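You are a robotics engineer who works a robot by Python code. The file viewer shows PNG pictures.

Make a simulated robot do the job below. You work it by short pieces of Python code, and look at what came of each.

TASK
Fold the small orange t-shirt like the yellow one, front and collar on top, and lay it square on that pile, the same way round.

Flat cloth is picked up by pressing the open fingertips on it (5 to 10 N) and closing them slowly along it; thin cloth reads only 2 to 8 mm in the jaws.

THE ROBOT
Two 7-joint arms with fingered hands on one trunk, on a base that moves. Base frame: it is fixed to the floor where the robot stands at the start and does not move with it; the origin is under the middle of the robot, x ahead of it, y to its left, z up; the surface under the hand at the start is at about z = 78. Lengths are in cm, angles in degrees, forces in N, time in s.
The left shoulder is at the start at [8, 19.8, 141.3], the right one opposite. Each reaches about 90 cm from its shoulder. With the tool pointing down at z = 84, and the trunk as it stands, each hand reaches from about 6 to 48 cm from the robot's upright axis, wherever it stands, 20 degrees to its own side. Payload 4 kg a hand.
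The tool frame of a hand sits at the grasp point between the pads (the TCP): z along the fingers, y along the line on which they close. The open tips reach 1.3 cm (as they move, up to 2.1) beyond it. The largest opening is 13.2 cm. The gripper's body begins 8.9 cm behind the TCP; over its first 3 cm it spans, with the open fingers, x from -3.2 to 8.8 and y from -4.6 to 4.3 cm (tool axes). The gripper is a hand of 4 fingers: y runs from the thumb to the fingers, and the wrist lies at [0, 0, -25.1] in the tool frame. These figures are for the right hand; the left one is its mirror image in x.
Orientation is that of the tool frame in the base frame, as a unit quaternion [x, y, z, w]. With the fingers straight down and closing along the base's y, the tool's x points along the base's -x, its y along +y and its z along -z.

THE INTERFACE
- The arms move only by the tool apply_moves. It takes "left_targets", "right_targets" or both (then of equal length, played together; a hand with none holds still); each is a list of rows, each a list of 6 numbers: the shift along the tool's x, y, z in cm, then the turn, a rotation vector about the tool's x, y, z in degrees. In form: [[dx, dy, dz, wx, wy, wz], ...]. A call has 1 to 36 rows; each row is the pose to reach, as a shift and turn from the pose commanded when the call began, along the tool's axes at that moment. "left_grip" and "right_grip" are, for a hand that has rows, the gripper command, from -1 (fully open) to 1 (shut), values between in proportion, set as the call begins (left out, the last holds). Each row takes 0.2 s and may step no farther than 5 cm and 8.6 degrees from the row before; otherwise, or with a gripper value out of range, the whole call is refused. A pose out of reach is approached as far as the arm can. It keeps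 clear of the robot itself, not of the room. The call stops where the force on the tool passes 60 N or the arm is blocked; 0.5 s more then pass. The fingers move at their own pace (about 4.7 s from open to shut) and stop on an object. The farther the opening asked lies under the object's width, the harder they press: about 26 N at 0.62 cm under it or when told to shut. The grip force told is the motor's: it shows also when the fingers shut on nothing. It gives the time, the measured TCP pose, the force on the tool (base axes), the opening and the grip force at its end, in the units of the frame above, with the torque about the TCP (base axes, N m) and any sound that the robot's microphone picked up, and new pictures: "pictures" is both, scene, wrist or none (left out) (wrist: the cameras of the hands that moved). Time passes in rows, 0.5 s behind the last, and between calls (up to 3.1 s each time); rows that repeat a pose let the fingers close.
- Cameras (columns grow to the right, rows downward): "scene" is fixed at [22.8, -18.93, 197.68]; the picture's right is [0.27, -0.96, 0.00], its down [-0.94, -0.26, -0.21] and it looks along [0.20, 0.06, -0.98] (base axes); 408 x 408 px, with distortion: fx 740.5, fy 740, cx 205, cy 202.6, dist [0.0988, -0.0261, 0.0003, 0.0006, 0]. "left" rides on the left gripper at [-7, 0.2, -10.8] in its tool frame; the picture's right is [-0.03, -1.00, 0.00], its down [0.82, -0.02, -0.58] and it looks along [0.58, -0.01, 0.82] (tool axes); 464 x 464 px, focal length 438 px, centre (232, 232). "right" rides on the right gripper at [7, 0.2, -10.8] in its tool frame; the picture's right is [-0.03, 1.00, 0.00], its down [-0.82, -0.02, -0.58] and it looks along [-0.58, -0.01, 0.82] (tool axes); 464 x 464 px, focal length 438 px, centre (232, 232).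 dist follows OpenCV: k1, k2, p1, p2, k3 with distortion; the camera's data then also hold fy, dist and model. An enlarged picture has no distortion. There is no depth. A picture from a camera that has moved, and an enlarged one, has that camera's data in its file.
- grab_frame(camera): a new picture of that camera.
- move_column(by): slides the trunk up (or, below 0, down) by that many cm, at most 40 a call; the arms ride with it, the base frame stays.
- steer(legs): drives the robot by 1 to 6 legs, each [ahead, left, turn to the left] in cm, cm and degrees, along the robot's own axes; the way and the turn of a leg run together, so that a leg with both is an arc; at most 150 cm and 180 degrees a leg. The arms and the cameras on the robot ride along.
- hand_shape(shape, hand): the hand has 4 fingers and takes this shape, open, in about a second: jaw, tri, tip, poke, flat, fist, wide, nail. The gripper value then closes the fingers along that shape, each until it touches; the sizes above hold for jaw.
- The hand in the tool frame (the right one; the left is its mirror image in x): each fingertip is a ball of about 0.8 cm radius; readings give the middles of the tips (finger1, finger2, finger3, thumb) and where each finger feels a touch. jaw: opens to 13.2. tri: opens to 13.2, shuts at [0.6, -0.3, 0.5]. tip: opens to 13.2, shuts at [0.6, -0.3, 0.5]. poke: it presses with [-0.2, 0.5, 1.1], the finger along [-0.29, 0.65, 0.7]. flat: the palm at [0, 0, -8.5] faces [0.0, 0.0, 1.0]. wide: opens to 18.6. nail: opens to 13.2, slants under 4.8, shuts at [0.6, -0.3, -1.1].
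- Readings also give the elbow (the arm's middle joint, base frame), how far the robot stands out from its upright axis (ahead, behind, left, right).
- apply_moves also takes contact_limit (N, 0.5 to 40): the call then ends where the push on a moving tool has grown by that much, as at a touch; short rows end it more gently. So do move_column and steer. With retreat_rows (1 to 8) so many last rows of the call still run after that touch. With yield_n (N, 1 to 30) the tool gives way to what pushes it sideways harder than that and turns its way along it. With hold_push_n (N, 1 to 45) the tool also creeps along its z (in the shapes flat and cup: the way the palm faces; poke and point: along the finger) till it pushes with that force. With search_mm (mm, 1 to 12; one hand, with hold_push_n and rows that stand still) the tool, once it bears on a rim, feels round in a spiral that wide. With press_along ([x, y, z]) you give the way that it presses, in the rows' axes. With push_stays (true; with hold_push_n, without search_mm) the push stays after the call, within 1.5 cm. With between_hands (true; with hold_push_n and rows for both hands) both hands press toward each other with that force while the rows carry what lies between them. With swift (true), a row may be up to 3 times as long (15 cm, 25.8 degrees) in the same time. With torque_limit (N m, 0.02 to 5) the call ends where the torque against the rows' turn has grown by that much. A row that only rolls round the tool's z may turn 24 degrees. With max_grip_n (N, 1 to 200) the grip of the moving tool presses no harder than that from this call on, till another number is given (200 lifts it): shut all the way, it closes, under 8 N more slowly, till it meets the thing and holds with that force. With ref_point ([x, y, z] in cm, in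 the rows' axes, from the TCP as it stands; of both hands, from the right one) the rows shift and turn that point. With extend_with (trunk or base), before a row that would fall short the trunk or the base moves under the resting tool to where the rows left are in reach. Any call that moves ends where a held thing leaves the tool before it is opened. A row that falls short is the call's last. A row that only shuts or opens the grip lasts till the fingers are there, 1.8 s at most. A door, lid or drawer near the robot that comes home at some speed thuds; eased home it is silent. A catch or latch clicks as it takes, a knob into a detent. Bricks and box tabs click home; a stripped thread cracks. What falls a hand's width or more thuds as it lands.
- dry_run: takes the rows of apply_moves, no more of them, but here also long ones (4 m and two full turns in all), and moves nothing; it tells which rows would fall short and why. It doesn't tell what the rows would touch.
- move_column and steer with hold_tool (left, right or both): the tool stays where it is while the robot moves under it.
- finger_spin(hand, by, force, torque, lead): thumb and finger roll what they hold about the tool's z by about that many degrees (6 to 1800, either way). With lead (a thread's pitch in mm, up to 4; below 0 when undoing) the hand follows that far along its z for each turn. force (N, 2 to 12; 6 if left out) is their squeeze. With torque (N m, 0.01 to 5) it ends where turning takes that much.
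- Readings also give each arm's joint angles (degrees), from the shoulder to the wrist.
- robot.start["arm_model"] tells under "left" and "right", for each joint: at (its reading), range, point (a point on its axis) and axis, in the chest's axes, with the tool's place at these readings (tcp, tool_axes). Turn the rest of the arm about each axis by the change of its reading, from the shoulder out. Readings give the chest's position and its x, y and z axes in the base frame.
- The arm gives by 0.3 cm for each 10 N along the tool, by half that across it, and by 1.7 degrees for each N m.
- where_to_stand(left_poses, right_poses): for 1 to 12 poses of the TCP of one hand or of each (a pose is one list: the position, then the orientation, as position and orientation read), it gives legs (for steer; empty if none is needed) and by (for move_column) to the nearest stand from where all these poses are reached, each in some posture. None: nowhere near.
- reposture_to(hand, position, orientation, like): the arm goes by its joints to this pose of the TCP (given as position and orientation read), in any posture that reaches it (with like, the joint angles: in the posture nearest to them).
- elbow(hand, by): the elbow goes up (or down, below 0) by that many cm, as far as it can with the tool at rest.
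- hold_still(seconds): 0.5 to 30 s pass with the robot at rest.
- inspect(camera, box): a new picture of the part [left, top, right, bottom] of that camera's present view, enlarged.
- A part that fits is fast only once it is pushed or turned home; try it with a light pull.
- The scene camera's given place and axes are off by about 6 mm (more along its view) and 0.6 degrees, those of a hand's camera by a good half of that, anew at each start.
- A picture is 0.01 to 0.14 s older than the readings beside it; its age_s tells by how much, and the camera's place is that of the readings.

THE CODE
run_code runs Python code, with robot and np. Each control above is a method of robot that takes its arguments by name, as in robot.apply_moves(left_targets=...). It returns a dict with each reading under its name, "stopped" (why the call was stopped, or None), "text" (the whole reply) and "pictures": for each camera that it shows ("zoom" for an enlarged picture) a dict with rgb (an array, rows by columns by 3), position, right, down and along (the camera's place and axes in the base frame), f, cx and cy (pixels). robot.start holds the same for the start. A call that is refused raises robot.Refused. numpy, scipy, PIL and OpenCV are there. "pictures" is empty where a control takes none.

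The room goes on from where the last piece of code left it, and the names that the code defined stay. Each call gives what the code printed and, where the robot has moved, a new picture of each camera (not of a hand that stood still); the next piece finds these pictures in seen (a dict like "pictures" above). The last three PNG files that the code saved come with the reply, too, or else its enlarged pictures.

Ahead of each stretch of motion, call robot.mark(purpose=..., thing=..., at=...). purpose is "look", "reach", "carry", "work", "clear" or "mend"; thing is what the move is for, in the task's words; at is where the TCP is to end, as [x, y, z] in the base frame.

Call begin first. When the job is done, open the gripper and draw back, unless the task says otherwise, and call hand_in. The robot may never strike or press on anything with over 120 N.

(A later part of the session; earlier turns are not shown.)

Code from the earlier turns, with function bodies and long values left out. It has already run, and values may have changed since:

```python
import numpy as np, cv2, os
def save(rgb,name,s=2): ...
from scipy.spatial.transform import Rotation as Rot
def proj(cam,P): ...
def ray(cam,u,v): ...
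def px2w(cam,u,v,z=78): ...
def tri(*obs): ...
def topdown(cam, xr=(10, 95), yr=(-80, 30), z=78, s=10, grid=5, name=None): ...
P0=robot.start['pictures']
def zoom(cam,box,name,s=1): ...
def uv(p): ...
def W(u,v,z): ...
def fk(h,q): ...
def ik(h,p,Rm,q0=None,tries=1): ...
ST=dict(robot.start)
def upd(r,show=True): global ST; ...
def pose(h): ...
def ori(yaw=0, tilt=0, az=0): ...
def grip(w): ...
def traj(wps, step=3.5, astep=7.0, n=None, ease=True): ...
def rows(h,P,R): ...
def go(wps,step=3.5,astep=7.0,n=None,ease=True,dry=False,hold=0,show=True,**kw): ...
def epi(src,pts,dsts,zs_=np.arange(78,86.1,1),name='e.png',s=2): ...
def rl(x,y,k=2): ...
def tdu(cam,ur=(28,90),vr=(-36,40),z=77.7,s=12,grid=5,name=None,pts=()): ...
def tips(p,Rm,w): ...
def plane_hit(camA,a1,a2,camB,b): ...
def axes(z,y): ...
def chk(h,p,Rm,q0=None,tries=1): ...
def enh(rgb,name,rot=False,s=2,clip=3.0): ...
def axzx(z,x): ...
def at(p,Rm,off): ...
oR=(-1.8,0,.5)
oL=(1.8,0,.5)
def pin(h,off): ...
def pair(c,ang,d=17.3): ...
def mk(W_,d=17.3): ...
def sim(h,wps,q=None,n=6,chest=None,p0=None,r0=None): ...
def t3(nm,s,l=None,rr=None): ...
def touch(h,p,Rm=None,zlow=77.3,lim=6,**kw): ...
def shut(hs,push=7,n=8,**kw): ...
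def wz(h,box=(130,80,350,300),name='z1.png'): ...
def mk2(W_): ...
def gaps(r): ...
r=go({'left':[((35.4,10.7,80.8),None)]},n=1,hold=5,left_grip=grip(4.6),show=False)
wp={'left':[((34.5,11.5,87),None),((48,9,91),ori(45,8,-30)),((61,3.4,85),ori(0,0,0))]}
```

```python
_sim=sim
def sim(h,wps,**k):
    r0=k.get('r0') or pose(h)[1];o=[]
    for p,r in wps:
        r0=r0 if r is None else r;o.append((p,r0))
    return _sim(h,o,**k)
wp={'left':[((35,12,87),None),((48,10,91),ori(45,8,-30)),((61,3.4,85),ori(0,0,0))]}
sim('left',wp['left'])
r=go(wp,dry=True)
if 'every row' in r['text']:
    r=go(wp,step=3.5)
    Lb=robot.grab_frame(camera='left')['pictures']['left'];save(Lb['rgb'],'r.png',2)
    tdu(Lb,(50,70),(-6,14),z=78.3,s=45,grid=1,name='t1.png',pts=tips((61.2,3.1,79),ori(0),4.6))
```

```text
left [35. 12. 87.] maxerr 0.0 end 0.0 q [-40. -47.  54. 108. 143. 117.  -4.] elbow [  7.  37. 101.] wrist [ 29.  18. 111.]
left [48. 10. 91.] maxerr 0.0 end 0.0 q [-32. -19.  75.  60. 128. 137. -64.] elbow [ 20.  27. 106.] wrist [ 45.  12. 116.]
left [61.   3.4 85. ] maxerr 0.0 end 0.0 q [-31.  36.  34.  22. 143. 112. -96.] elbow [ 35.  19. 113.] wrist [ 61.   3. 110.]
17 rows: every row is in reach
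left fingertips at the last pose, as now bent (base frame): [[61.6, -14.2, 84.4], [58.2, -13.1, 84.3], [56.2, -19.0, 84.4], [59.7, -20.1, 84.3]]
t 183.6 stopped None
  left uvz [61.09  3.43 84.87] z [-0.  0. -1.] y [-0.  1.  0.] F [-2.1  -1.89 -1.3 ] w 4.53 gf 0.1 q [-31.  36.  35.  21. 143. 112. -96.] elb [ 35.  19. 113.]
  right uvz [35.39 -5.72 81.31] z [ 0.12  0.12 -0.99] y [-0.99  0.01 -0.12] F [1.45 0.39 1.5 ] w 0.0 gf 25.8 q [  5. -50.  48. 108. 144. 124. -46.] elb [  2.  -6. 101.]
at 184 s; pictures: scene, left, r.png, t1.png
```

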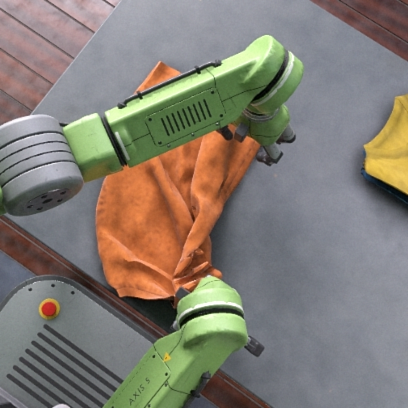

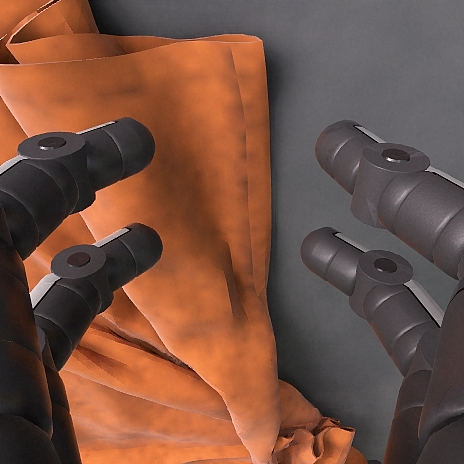

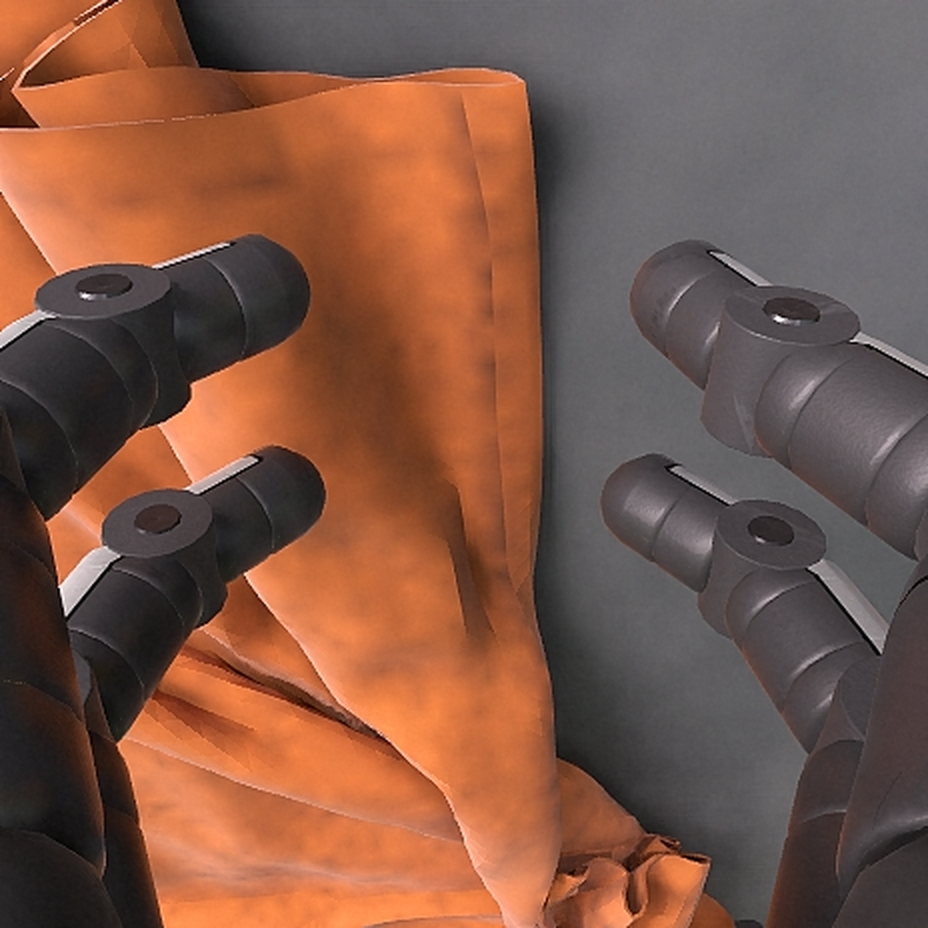

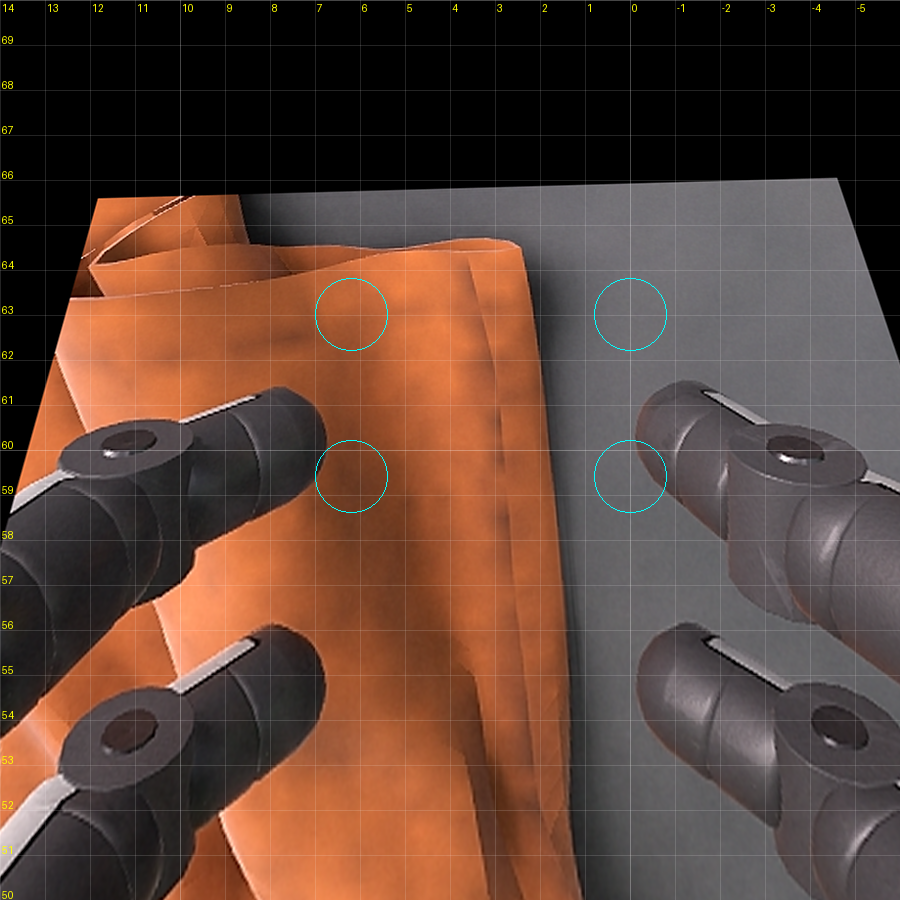

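```python
r=go({'left':[((61.1,2.9,81),ori(6,2,96))]},step=2,show=False)
r=touch('left',(61.1,2.9))
r=shut(['left'],7,10)
z=wz('left',(90,60,390,360),'z2.png')
```

```text
t 186.2 stopped stopped in row 5 (left hand): the force on the tool changed by as much as was asked; the commanded pose now lies on the row's line, as far along as the tool got
  left uvz [61.2   2.9  79.58] z [-0.01  0.03 -1.  ] y [-0.1   0.99  0.03] F [-1.19 -1.15 -0.7 ] w 4.53 gf 0.0 q [-32.  44.  20.  18. 148. 100. -83.] elb [ 36.  18. 112.]
  right uvz [35.45 -5.73 81.29] z [ 0.12  0.12 -0.99] y [-0.99  0.01 -0.12] F [0.94 0.96 0.8 ] w 0.0 gf 26.7 q [  5. -50.  48. 108. 144. 124. -47.] elb [  2.  -6. 101.]
STOP stopped in row 5 (left hand): the force on the tool changed by as much as was asked; the commanded pose now lies on the row's line, as far along as the tool got
t 190.8 stopped None
  left uvz [61.27  2.76 79.58] z [ 0.    0.03 -1.  ] y [-0.1   0.99  0.03] F [ 0.62 -2.11  7.2 ] w 0.0 gf 25.9 q [-32.  44.  20.  18. 148. 100. -83.] elb [ 36.  18. 112.]
  right uvz [35.37 -5.73 81.33] z [ 0.12  0.12 -0.99] y [-0.99  0.01 -0.12] F [0.18 0.7  0.8 ] w 0.0 gf 25.9 q [  5. -50.  48. 108. 144. 124. -46.] elb [  2.  -6. 101.]
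left gaps [1.62 1.49]
at 191 s; pictures: scene, left, z2.png
```

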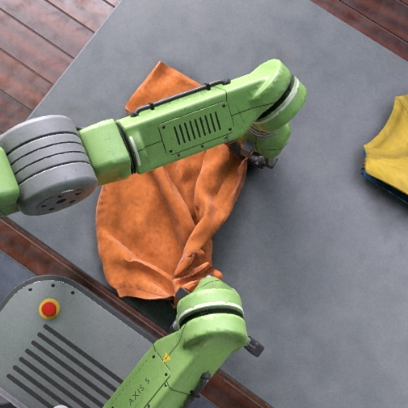

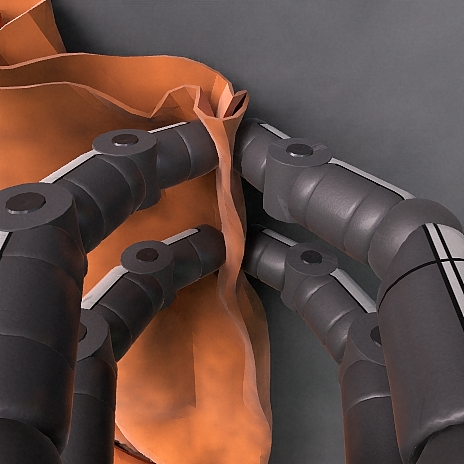

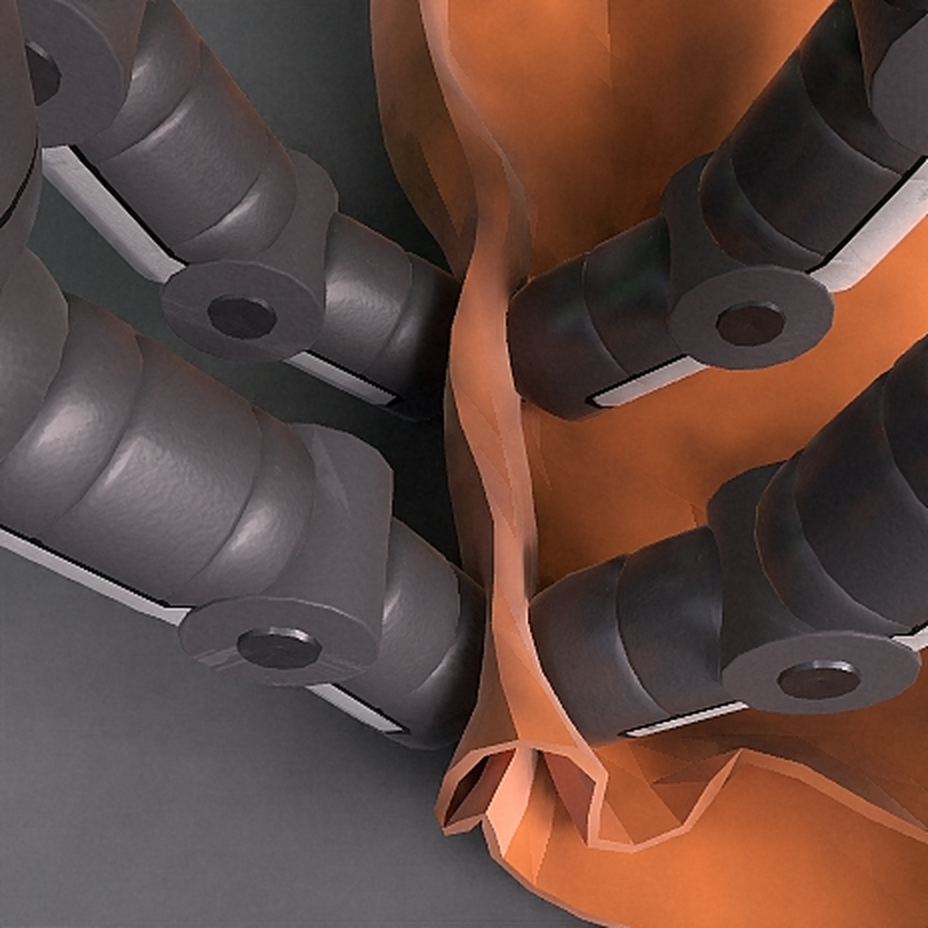

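```python
L0=P0['left'];Rt0=Rot.from_quat([0,1,0,0]);Rt1=Rot.from_quat([0.16,0.987,0.001,0]);dR=Rt1*Rt0.inv()
L1=dict(L0);L1['position']=np.array([40.94,-10.51,100.4])+dR.apply(L0['position']-np.array([38.85,-1.79,100.35]))
for key in('right','down','along'):L1[key]=dR.apply(np.array(L0[key]))
for nm,a,b in [('slat',(307,282),(375,262)),('rod',(358,345),(411,347)),('rod2',(315,368),(309,348)),('rod3',(358,345),(309,348))]:
    p,e=tri((L0,*a),(L1,*b));print(nm,uv(p),e,uv(px2w(L0,*a,0)),uv(px2w(L1,*b,0)))
print(uv(px2w(L0,60,390,0)),uv(px2w(L0,93,445,0)),uv(px2w(L1,232,464,0)))
oRm=(0,0,.5)
wp={'left':[at((57,8,90),ori(25,8,-20),oL),at((50,20,97),ori(70,25,-15),oL),at((47,26,100),ori(90,30,-10),oL)],
    'right':[at((37,-7,87),ori(108,12,35),oRm),at((41,-6,94),ori(150,25,25),oRm),at((45,-4,97),ori(175,35,20),oRm)]}
for a,b in zip(wp['left'],wp['right']):print(np.linalg.norm(uv(W(*a[0])+a[1].apply(oL))-uv(W(*b[0])+b[1].apply(oR))))
sim('left',wp['left']);sim('right',wp['right'])
r=go(wp,dry=True)
```

```text
slat [-49.78 -51.47 -12.12] [0.03, 0.03] [-40.6  -45.11   0.  ] [-40.02 -46.04   0.  ]
rod [  2.81 -21.89  70.02] [1.46, 1.46] [-62.69 -77.49   0.  ] [-81.06 -69.18   0.  ]
rod2 [17.07 -4.54 85.74] [1.14, 1.14] [-80.82 -68.38   0.  ] [-83.17 -30.32   0.  ]
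rod3 [25.27 -2.54 91.43] [0.23, 0.23] [-62.69 -77.49   0.  ] [-83.17 -30.32   0.  ]
[-131.31   25.07    0.  ] [-169.66    4.47    0.  ] [-171.81   -3.93   -0.  ]
24.65867743125548
27.37541545075375
30.20680003930735
left [58.6  8.8 90.7] maxerr 0.0 end 0.0 q [-27.   8.  61.  40. 135. 126. -82.] elbow [ 29.  24. 109.] wrist [ 55.  10. 116.]
left [50.4 21.7 97.5] maxerr 0.0 end 0.0 q [-16. -35.  73.  90. 132. 131. -52.] elbow [ 15.  32. 104.] wrist [ 40.  25. 120.]
left [ 46.8  27.8 100.3] maxerr 0.0 end 0.0 q [ -7. -45.  71. 109. 133. 132. -41.] elbow [ 10.  33. 103.] wrist [ 34.  30. 122.]
right [36.9 -7.1 87.5] maxerr 0.0 end 0.0 q [  9. -55.  62. 107. 139. 134. -73.] elbow [  4.  -6. 103.] wrist [ 33. -10. 112.]
right [40.8 -6.1 94.5] maxerr 0.0 end 0.0 q [  11.  -57.   68.  113.  149.  127. -110.] elbow [  4.  -5. 104.] wrist [ 31. -11. 117.]
right [44.7 -4.1 97.4] maxerr 0.0 end 0.0 q [   6.  -54.   64.  116.  157.  115. -124.] elbow [  5.  -6. 103.] wrist [ 31.  -9. 118.]
17 rows: every row is in reach
left fingertips at the last pose, as now bent (base frame): [[53.2, 13.2, 98.7], [52.1, 9.7, 99.1], [53.5, 9.3, 99.8], [54.5, 12.8, 99.3]]
right fingertips at the last pose, as now bent (base frame): [[42.4, -20.0, 97.6], [39.2, -19.3, 95.8], [39.8, -17.7, 96.3], [42.9, -18.6, 98.0]]
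at 191 s; pictures: scene
```

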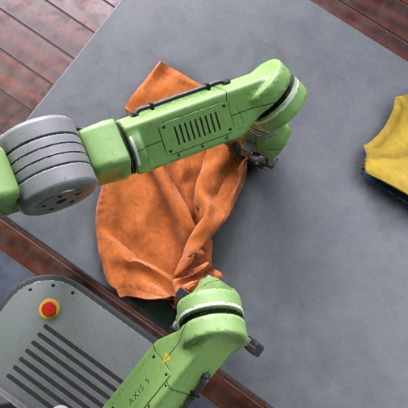

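```python
robot.mark(purpose='work',thing='orange t-shirt',at=W(46,11,111).tolist())
r=go(wp,step=2.8,astep=7);gaps(r)
r=upd(robot.move_column(by=12));gaps(r)
zc=zoom('scene',[0,60,348,408],'z1.png',2.2)
```

```text
t 192.9 stopped stopped in row 6 (right hand): the arm was blocked (upper arm on the robot's body); the commanded pose is now the measured one
  left uvz [59.73  6.17 86.51] z [ 0.08 -0.03 -1.  ] y [-0.29  0.96 -0.05] F [ 0.02 -2.21 -1.5 ] w 0.0 gf 25.8 q [-29.  17.  54.  29. 140. 116. -83.] elb [ 31.  22. 110.]
  right uvz [36.39 -6.68 85.24] z [ 0.16  0.12 -0.98] y [-0.97 -0.18 -0.18] F [0.72 0.36 0.4 ] w 0.0 gf 26.5 q [  8. -51.  54. 110. 139. 133. -65.] elb [  3.  -6. 101.]
STOP stopped in row 6 (right hand): the arm was blocked (upper arm on the robot's body); the commanded pose is now the measured one
left gaps [1.62 1.49]
right gaps [1.56 1.78]
t 194.2 stopped the arm was blocked (trunk on the other arm, right, 1.21 m up); the commanded pose is now the measured one
  left uvz [59.7   6.12 90.59] z [ 0.08 -0.02 -1.  ] y [-0.29  0.96 -0.05] F [-0.62 -1.59 -1.7 ] w 0.0 gf 26.0 q [-29.  17.  55.  29. 140. 117. -83.] elb [ 31.  22. 114.]
  right uvz [36.49 -6.7  89.4 ] z [ 0.15  0.12 -0.98] y [-0.97 -0.17 -0.17] F [0.15 0.79 1.  ] w 0.0 gf 25.3 q [  8. -51.  55. 110. 138. 134. -66.] elb [  3.  -6. 105.]
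left gaps [1.62 1.49]
right gaps [1.56 1.78]
at 194 s; hardest press of base, trunk or arm so far: 48 N; pictures: scene, right, left, z1.png
```

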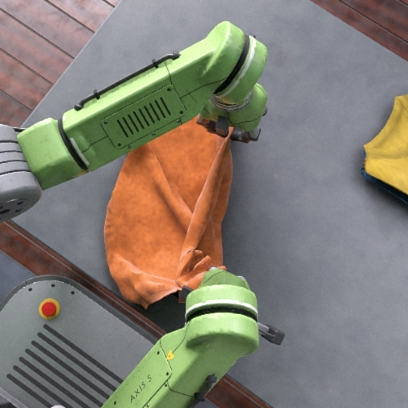

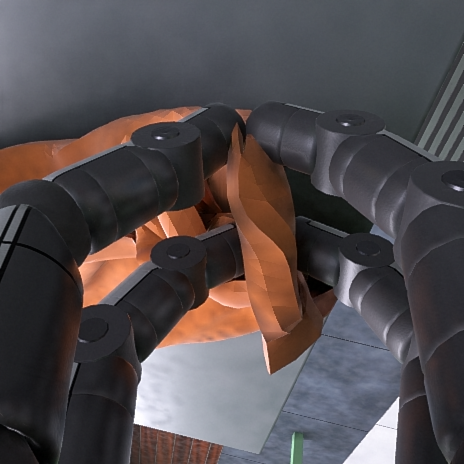

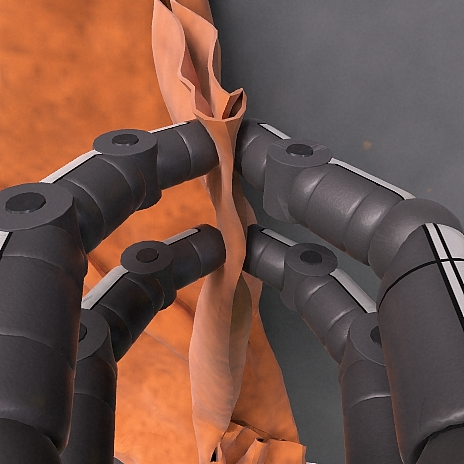

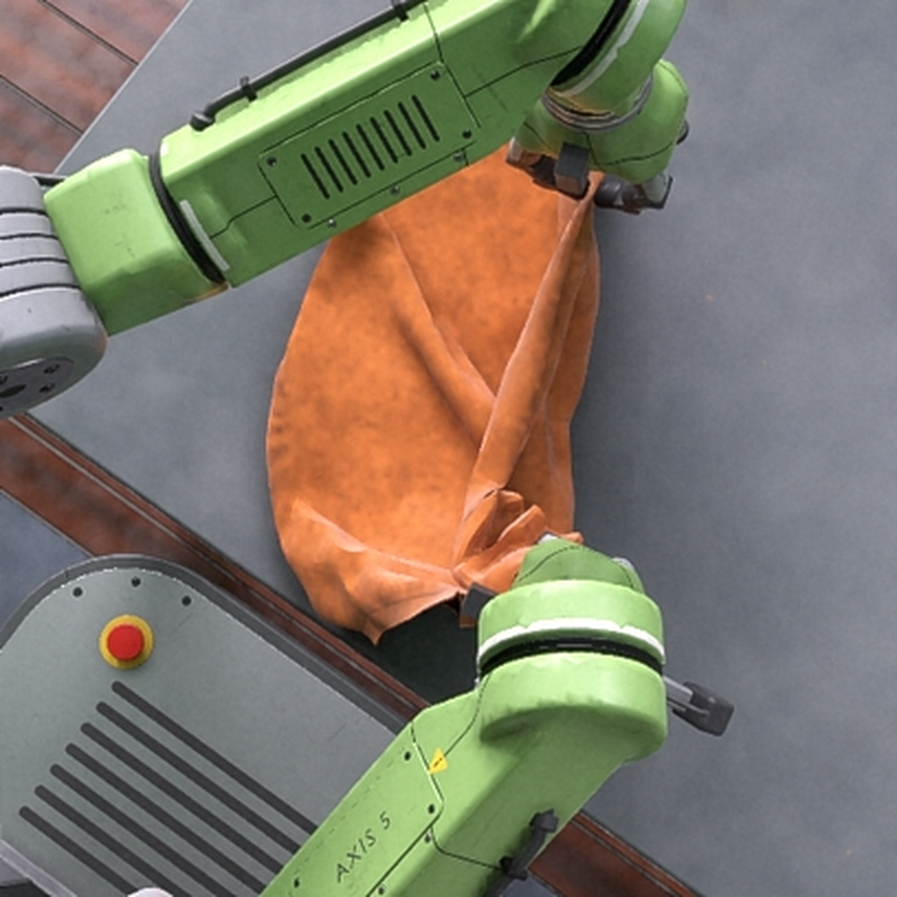

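```python
print(uv(ST['chest position']),ST['trunk travel left (down, up)'])
wp={'left':[at((59,11,94),ori(35,10,-15),oL),at((56,21,100),ori(70,20,-12),oL),at((52,26,104),ori(90,25,-8),oL)],
    'right':[at((43,-4,91),ori(110,8,35),oRm),at((48,-3.5,97),ori(150,18,25),oRm),at((50,-3.8,101),ori(175,25,15),oRm)]}
for a,b in zip(wp['left'],wp['right']):print(np.linalg.norm(uv(W(*a[0])+a[1].apply(oL))-uv(W(*b[0])+b[1].apply(oR))))
sim('left',wp['left']);sim('right',wp['right'])
r=go(wp,dry=True)
```

```text
[  3.92  12.81 131.89] [-72.8, 11.2]
21.494296836367866
25.64111182994274
30.055526433490556
left [60.4 12.1 94.7] maxerr 0.0 end 0.0 q [-24.   5.  66.  39. 136. 123. -74.] elbow [ 29.  25. 113.] wrist [ 56.  13. 119.]
left [ 56.4  22.7 100.6] maxerr 0.0 end 0.0 q [-13. -22.  79.  66. 133. 130. -55.] elbow [ 21.  31. 110.] wrist [ 48.  25. 124.]
left [ 51.8  27.8 104.3] maxerr 0.0 end 0.0 q [ -6. -37.  84.  85. 130. 136. -44.] elbow [ 16.  32. 110.] wrist [ 41.  29. 127.]
right [42.9 -4.  91.5] maxerr 0.0 end 0.0 q [ -2. -41.  66.  92. 128. 143. -73.] elbow [ 11.  -7. 106.] wrist [ 40.  -6. 116.]
right [47.9 -3.6 97.5] maxerr 0.0 end 0.0 q [   0.  -40.   75.   89.  136.  137. -109.] elbow [ 14.  -7. 107.] wrist [ 41.  -7. 121.]
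right [ 49.8  -3.9 101.5] maxerr 0.0 end 0.0 q [  -1.  -42.   79.   92.  138.  131. -129.] elbow [ 13.  -7. 108.] wrist [ 40.  -7. 124.]
15 rows: every row is in reach
left fingertips at the last pose, as now bent (base frame): [[57.9, 11.4, 103.4], [56.9, 8.0, 103.7], [58.3, 7.5, 104.2], [59.3, 11.1, 103.9]]
right fingertips at the last pose, as now bent (base frame): [[47.1, -21.4, 101.6], [43.7, -20.7, 100.3], [44.3, -19.1, 100.7], [47.7, -20.0, 101.8]]
at 198 s; hardest press of base, trunk or arm so far: 48 N; pictures: scene
```

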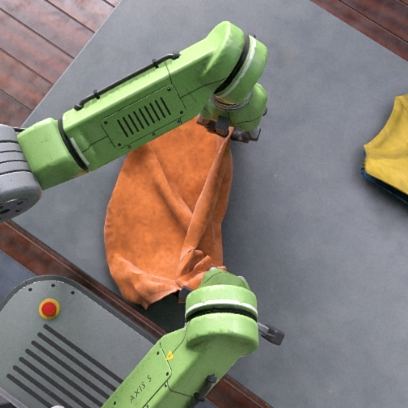

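```python
wp={'left':[at((59,11,94),ori(35,10,-15),oL),at((56,22,100),ori(70,20,-12),oL),at((53,27,104),ori(90,25,-8),oL)],
    'right':[at((44,-3,91),ori(110,8,25),oRm),at((49,-2.5,97),ori(150,18,15),oRm),at((51,-2.8,101),ori(175,25,8),oRm)]}
robot.mark(purpose='work',thing='orange t-shirt',at=W(52,12,112).tolist())
r=go(wp,step=2.8,astep=7);gaps(r)
if not r['stopped']:
    r=upd(robot.move_column(by=10));gaps(r)
zc=zoom('scene',[0,0,348,348],'z1.png',2.2)
```

```text
t 201.4 stopped None
  left uvz [ 52.81  28.94 104.35] z [ 0.42 -0.06 -0.91] y [-0.91 -0.02 -0.42] F [ 0.95 -3.06 -2.4 ] w 0.0 gf 26.0 q [ -4. -35.  84.  83. 131. 135. -45.] elb [ 17.  32. 110.]
  right uvz [ 50.68  -2.7  101.54] z [ 0.42  0.06 -0.9 ] y [-0.07 -0.99 -0.1 ] F [1.18 1.78 0.6 ] w 0.0 gf 26.7 q [  -5.  -40.   78.   91.  134.  130. -126.] elb [ 14.  -7. 108.]
left gaps [1.6  1.49]
right gaps [1.51 1.78]
t 203.1 stopped None
  left uvz [ 52.83  28.94 114.32] z [ 0.42 -0.05 -0.91] y [-0.91 -0.01 -0.42] F [-0.09 -4.05 -3.3 ] w 0.0 gf 25.9 q [ -4. -36.  86.  82. 131. 134. -45.] elb [ 17.  32. 120.]
  right uvz [ 50.72  -2.63 111.51] z [ 0.42  0.06 -0.9 ] y [-0.07 -0.99 -0.1 ] F [1.35 0.99 1.4 ] w 0.0 gf 26.0 q [  -5.  -41.   80.   90.  134.  130. -126.] elb [ 14.  -7. 118.]
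left gaps [1.6  1.42]
right gaps [1.51 1.78]
at 203 s; hardest press of base, trunk or arm so far: 48 N; pictures: scene, right, left, z1.png
```

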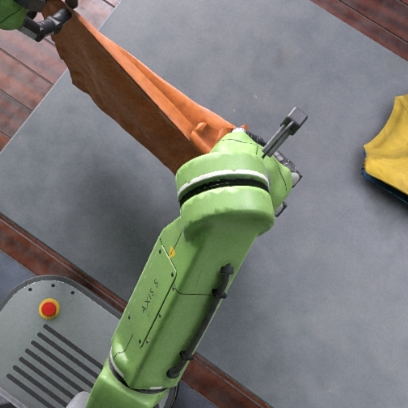

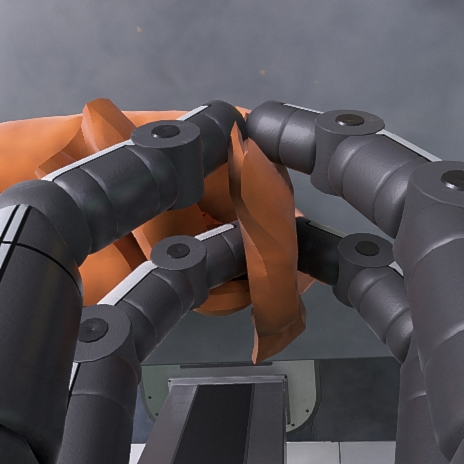

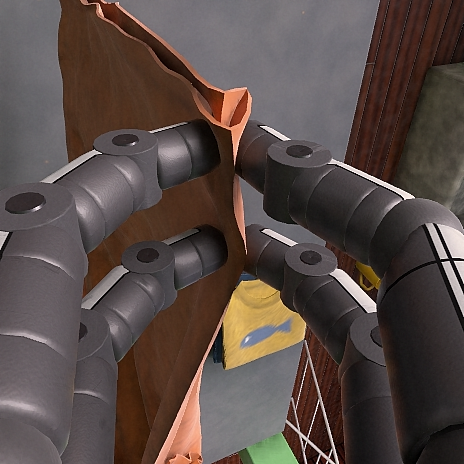

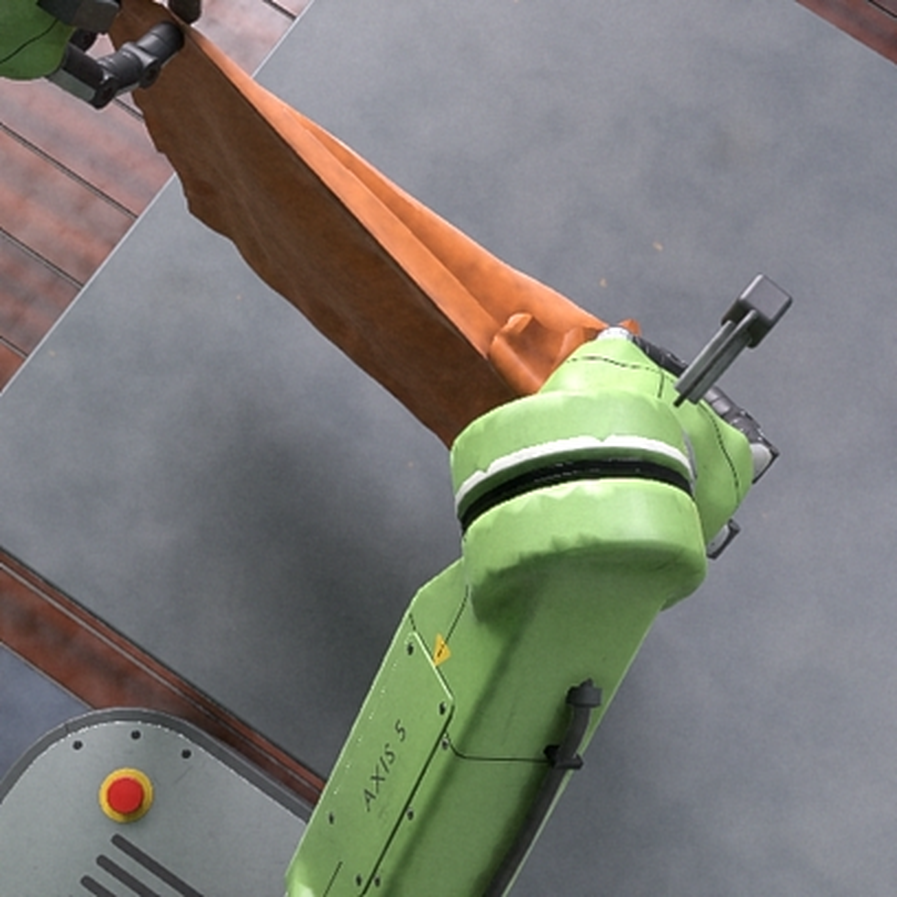

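```python
robot.mark(purpose='work',thing='orange t-shirt',at=W(22,12,99).tolist())
r=upd(robot.steer(legs=[[-30,0,0]]));gaps(r);print(uv(ST['chest position']),ST['robot x, y, heading'])
zc=zoom('scene',[0,108,300,408],'z1.png',2.2)
```

```text
t 205.8 stopped None
  left uvz [ 23.12  29.15 114.18] z [ 0.42 -0.06 -0.91] y [-0.91 -0.02 -0.41] F [-0.27 -5.06 -1.3 ] w 0.0 gf 26.5 q [ -4. -36.  85.  82. 132. 134. -45.] elb [-13.  32. 120.]
  right uvz [ 21.2   -2.41 111.39] z [ 0.42  0.06 -0.91] y [-0.06 -0.99 -0.1 ] F [0.36 2.03 2.1 ] w 0.0 gf 26.5 q [  -5.  -41.   80.   90.  134.  130. -126.] elb [-16.  -7. 118.]
left gaps [1.6  1.42]
right gaps [1.51 1.78]
[-25.7   12.85 141.66] [-20.73, 20.7, -18.5]
at 206 s; hardest press of base, trunk or arm so far: 48 N; pictures: scene, right, left, z1.png
```

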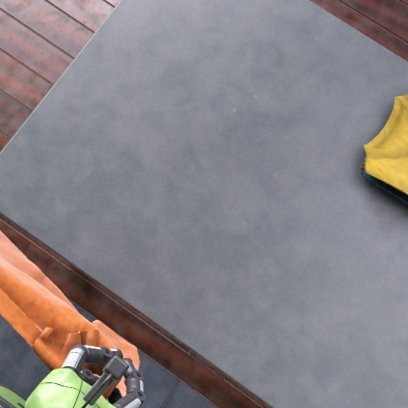

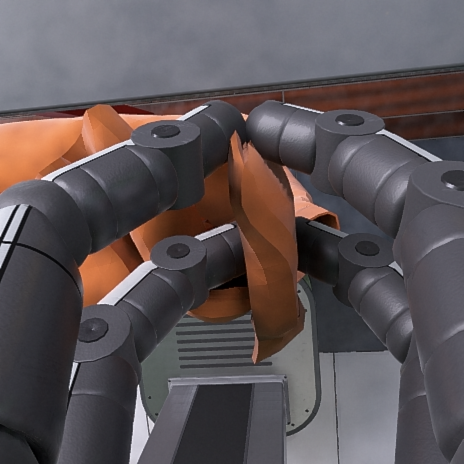

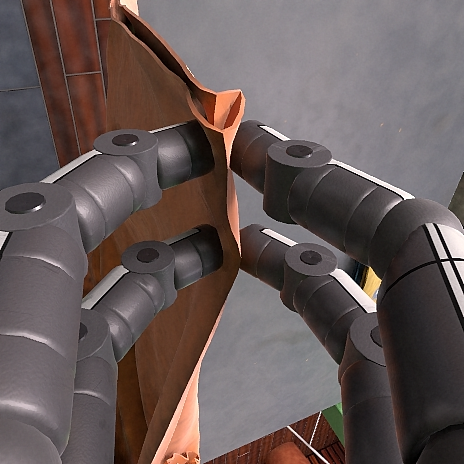

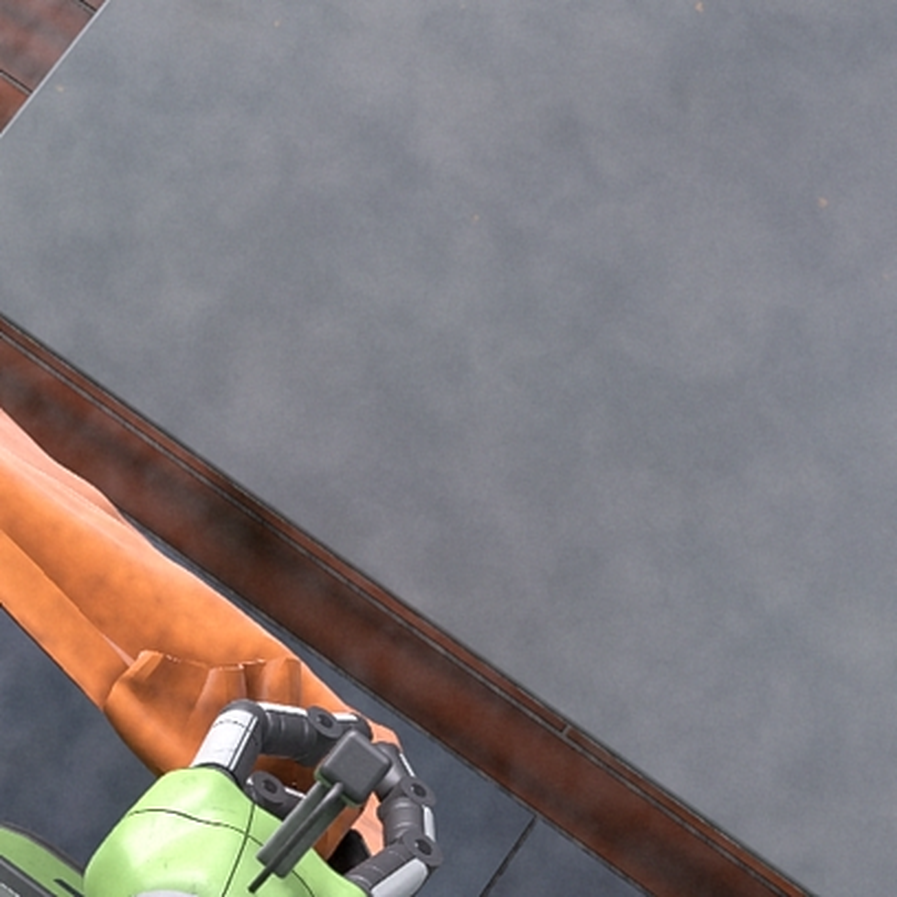

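```python
robot.mark(purpose='work',thing='orange t-shirt',at=W(53,13,89).tolist())
wp={'left':[((23.8,28.6,104),ori(90,10,-8))],'right':[((21,-2.2,101),ori(175,10,8))]}
sim('left',wp['left']);sim('right',wp['right'])
r=go(wp,step=3,show=False)
if not r['stopped']: r=upd(robot.move_column(by=-13.5),False)
if not r['stopped']: r=upd(robot.steer(legs=[[29.6,0,-0.4]]))
gaps(r);print(uv(ST['chest position']),ST['robot x, y, heading'])
zc=zoom('scene',[0,30,330,360],'z1.png',2.2)
```

```text
left [ 23.8  28.6 104. ] maxerr 0.0 end 0.0 q [ -6. -24.  77.  63. 131. 134. -44.] elbow [ -9.  32. 119.] wrist [ 19.  29. 129.]
right [ 21.   -2.2 101. ] maxerr 0.0 end 0.0 q [  -6.  -31.   72.   72.  133.  130. -125.] elbow [-13.  -6. 117.] wrist [ 17.  -3. 126.]
t 213.1 stopped None
  left uvz [53.56 28.3  90.82] z [ 0.18 -0.02 -0.98] y [-0.98  0.   -0.18] F [-0.71 -1.3  -1.3 ] w 0.0 gf 25.6 q [ -6. -25.  76.  64. 131. 134. -44.] elb [ 20.  32. 106.]
  right uvz [50.6  -2.47 87.81] z [ 0.18  0.02 -0.98] y [-0.09 -0.99 -0.04] F [-0.56  1.92  0.3 ] w 0.02 gf 26.2 q [  -6.  -31.   71.   73.  133.  130. -125.] elb [ 17.  -6. 104.]
left gaps [1.6  1.51]
right gaps [1.5  1.85]
[  3.78  12.96 128.36] [7.8, 10.95, -18.8]
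at 213 s; hardest press of base, trunk or arm so far: 48 N; pictures: scene, right, left, z1.png
```

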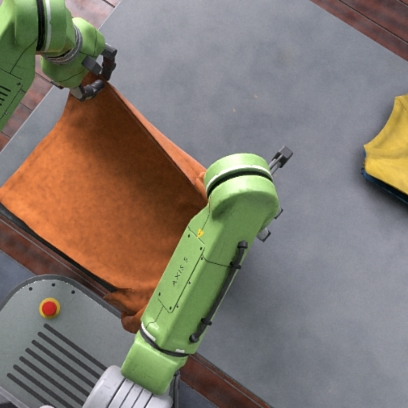

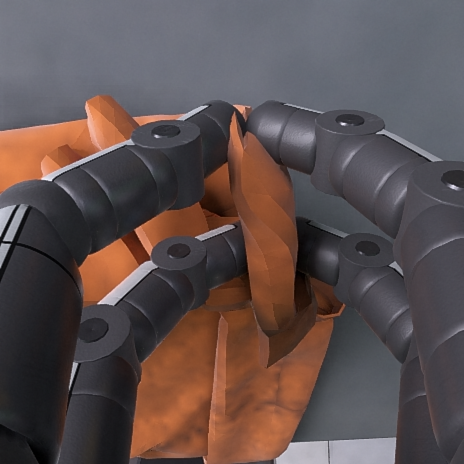

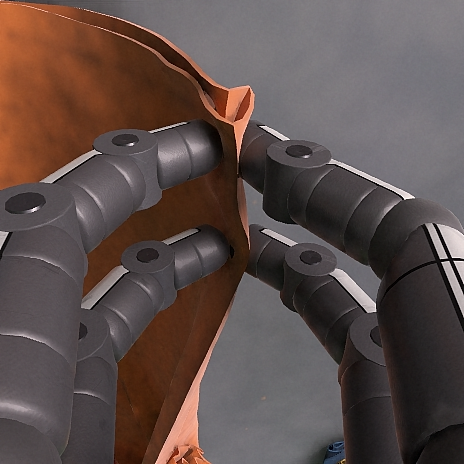

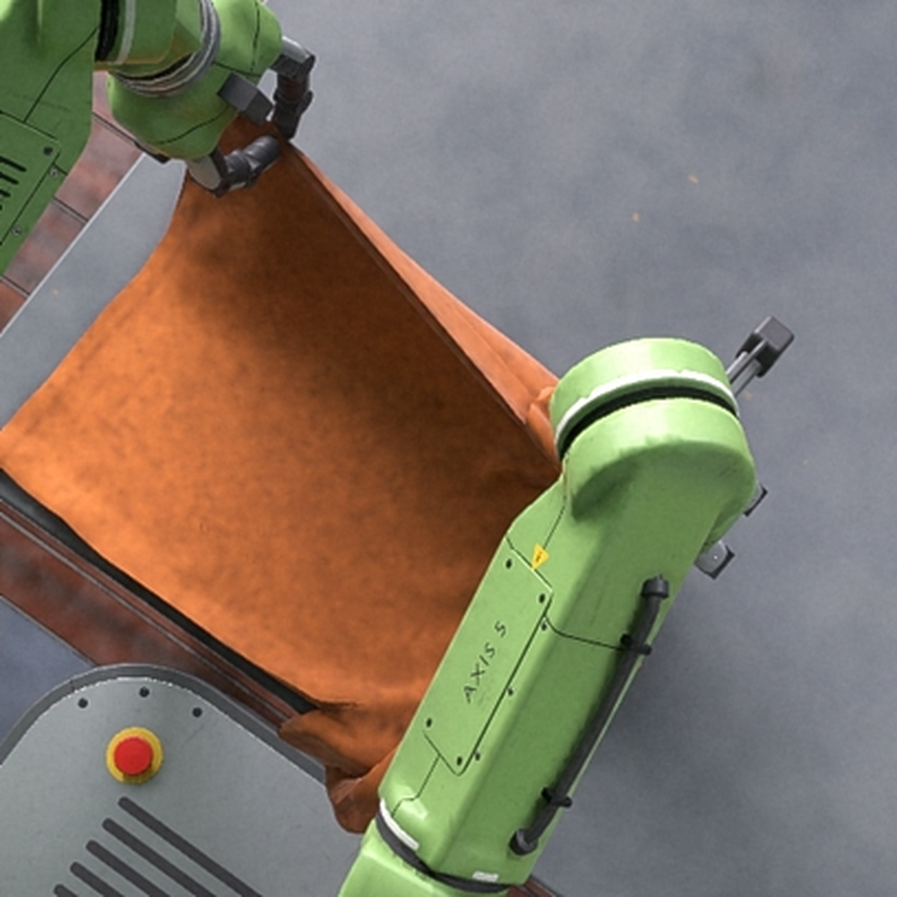

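```python
robot.mark(purpose='work',thing='orange t-shirt',at=W(65,13,81).tolist())
wp={'left':[((61.5,28.3,85),ori(90,6,-8)),((67,28.3,81),ori(90,3,0))],'right':[((58.5,-2.5,84.5),ori(178,6,8)),((63.5,-2.5,81.5),ori(180,3,8))]}
r=go(wp,dry=True)
if 'every row' in r['text']:
    r=go(wp,step=2);gaps(r)
zc=zoom('scene',[0,30,330,360],'z1.png',2.2)
tdu(zc,(26,80),(-16,38),z=78.2,s=18,grid=2,name='t1.png')
```

```text
6 rows: every row is in reach
left fingertips at the last pose, as now bent (base frame): [[72.2, 6.9, 80.3], [71.2, 3.5, 80.3], [72.8, 3.0, 80.3], [73.6, 6.5, 80.3]]
right fingertips at the last pose, as now bent (base frame): [[60.7, -24.6, 80.9], [57.0, -24.3, 80.9], [57.6, -22.6, 81.1], [61.3, -23.2, 81.0]]
t 216.8 stopped None
  left uvz [67.17 28.29 80.85] z [ 0.05  0.   -1.  ] y [-1.    0.   -0.05] F [-1.71 -2.7  -1.2 ] w 0.0 gf 26.2 q [ -5.  24.  37.  33. 144. 110. -31.] elb [ 35.  31. 108.]
  right uvz [63.62 -2.49 81.36] z [ 0.05  0.01 -1.  ] y [-0.   -1.   -0.01] F [0.02 1.17 1.4 ] w 0.02 gf 26.7 q [  -5.   12.   46.   40.  142.  116. -124.] elb [ 31.  -5. 106.]
left gaps [1.6  1.51]
right gaps [1.5  1.76]
at 217 s; hardest press of base, trunk or arm so far: 48 N; pictures: scene, right, left, z1.png, t1.png
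```

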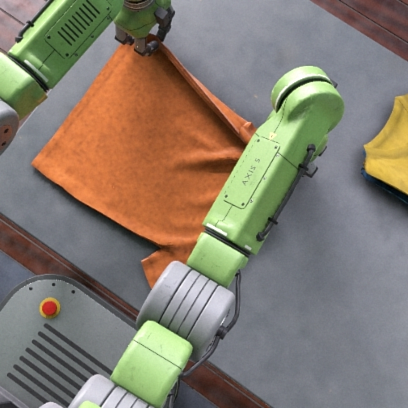

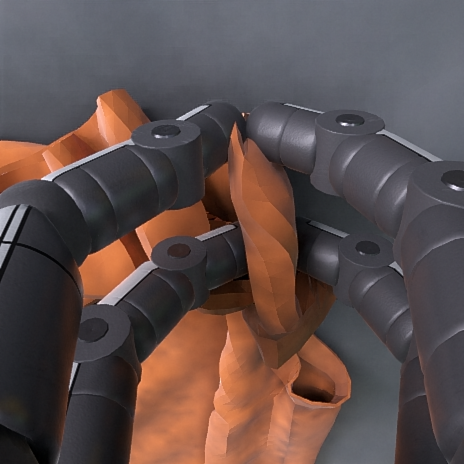

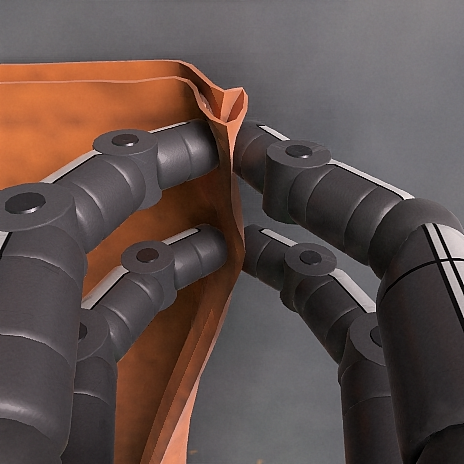

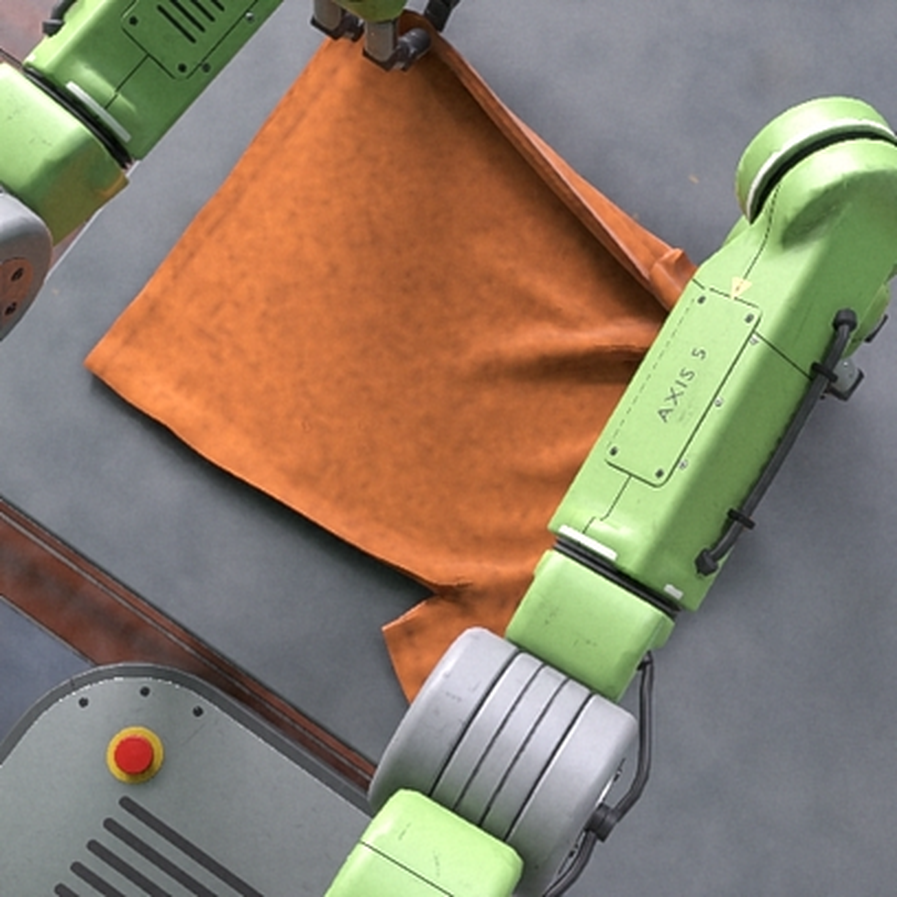

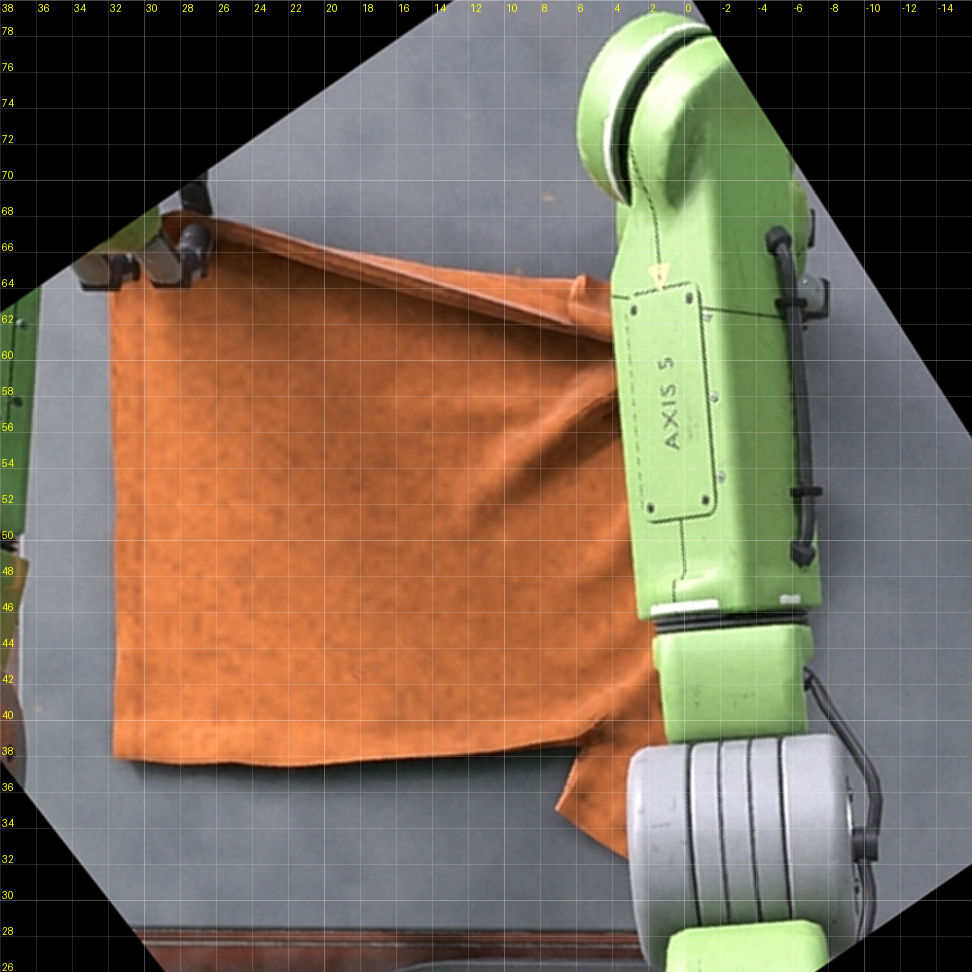

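```python
robot.mark(purpose='clear',thing='orange t-shirt',at=W(64,-3,92).tolist())
r=go({'right':[((63.6,-2.5,80.8),None)]},n=1,hold=5,right_grip=grip(4.6),show=False)
r=go({'right':[((63.8,-2.8,85),None),((64,-3,92),None)]},step=2.5,right_grip=grip(6))
Rb=robot.grab_frame(camera='right')['pictures']['right'];save(Rb['rgb'],'r.png',2)
tdu(Rb,(28,74),(-20,16),z=78.5,s=22,grid=2,name='t1.png')
```

```text
t 220.0 stopped None
  left uvz [67.18 28.31 80.84] z [ 0.05  0.   -1.  ] y [-1.    0.   -0.05] F [-1.41 -1.44 -1.4 ] w 0.0 gf 26.2 q [ -5.  24.  37.  33. 144. 110. -31.] elb [ 35.  31. 108.]
  right uvz [64.07 -3.   92.  ] z [ 0.05  0.01 -1.  ] y [-0.   -1.   -0.01] F [0.82 0.07 0.4 ] w 5.98 gf 0.1 q [  -4.   12.   61.   36.  130.  135. -136.] elb [ 32.  -5. 111.]
at 220 s; hardest press of base, trunk or arm so far: 48 N; pictures: scene, right, r.png, t1.png
```

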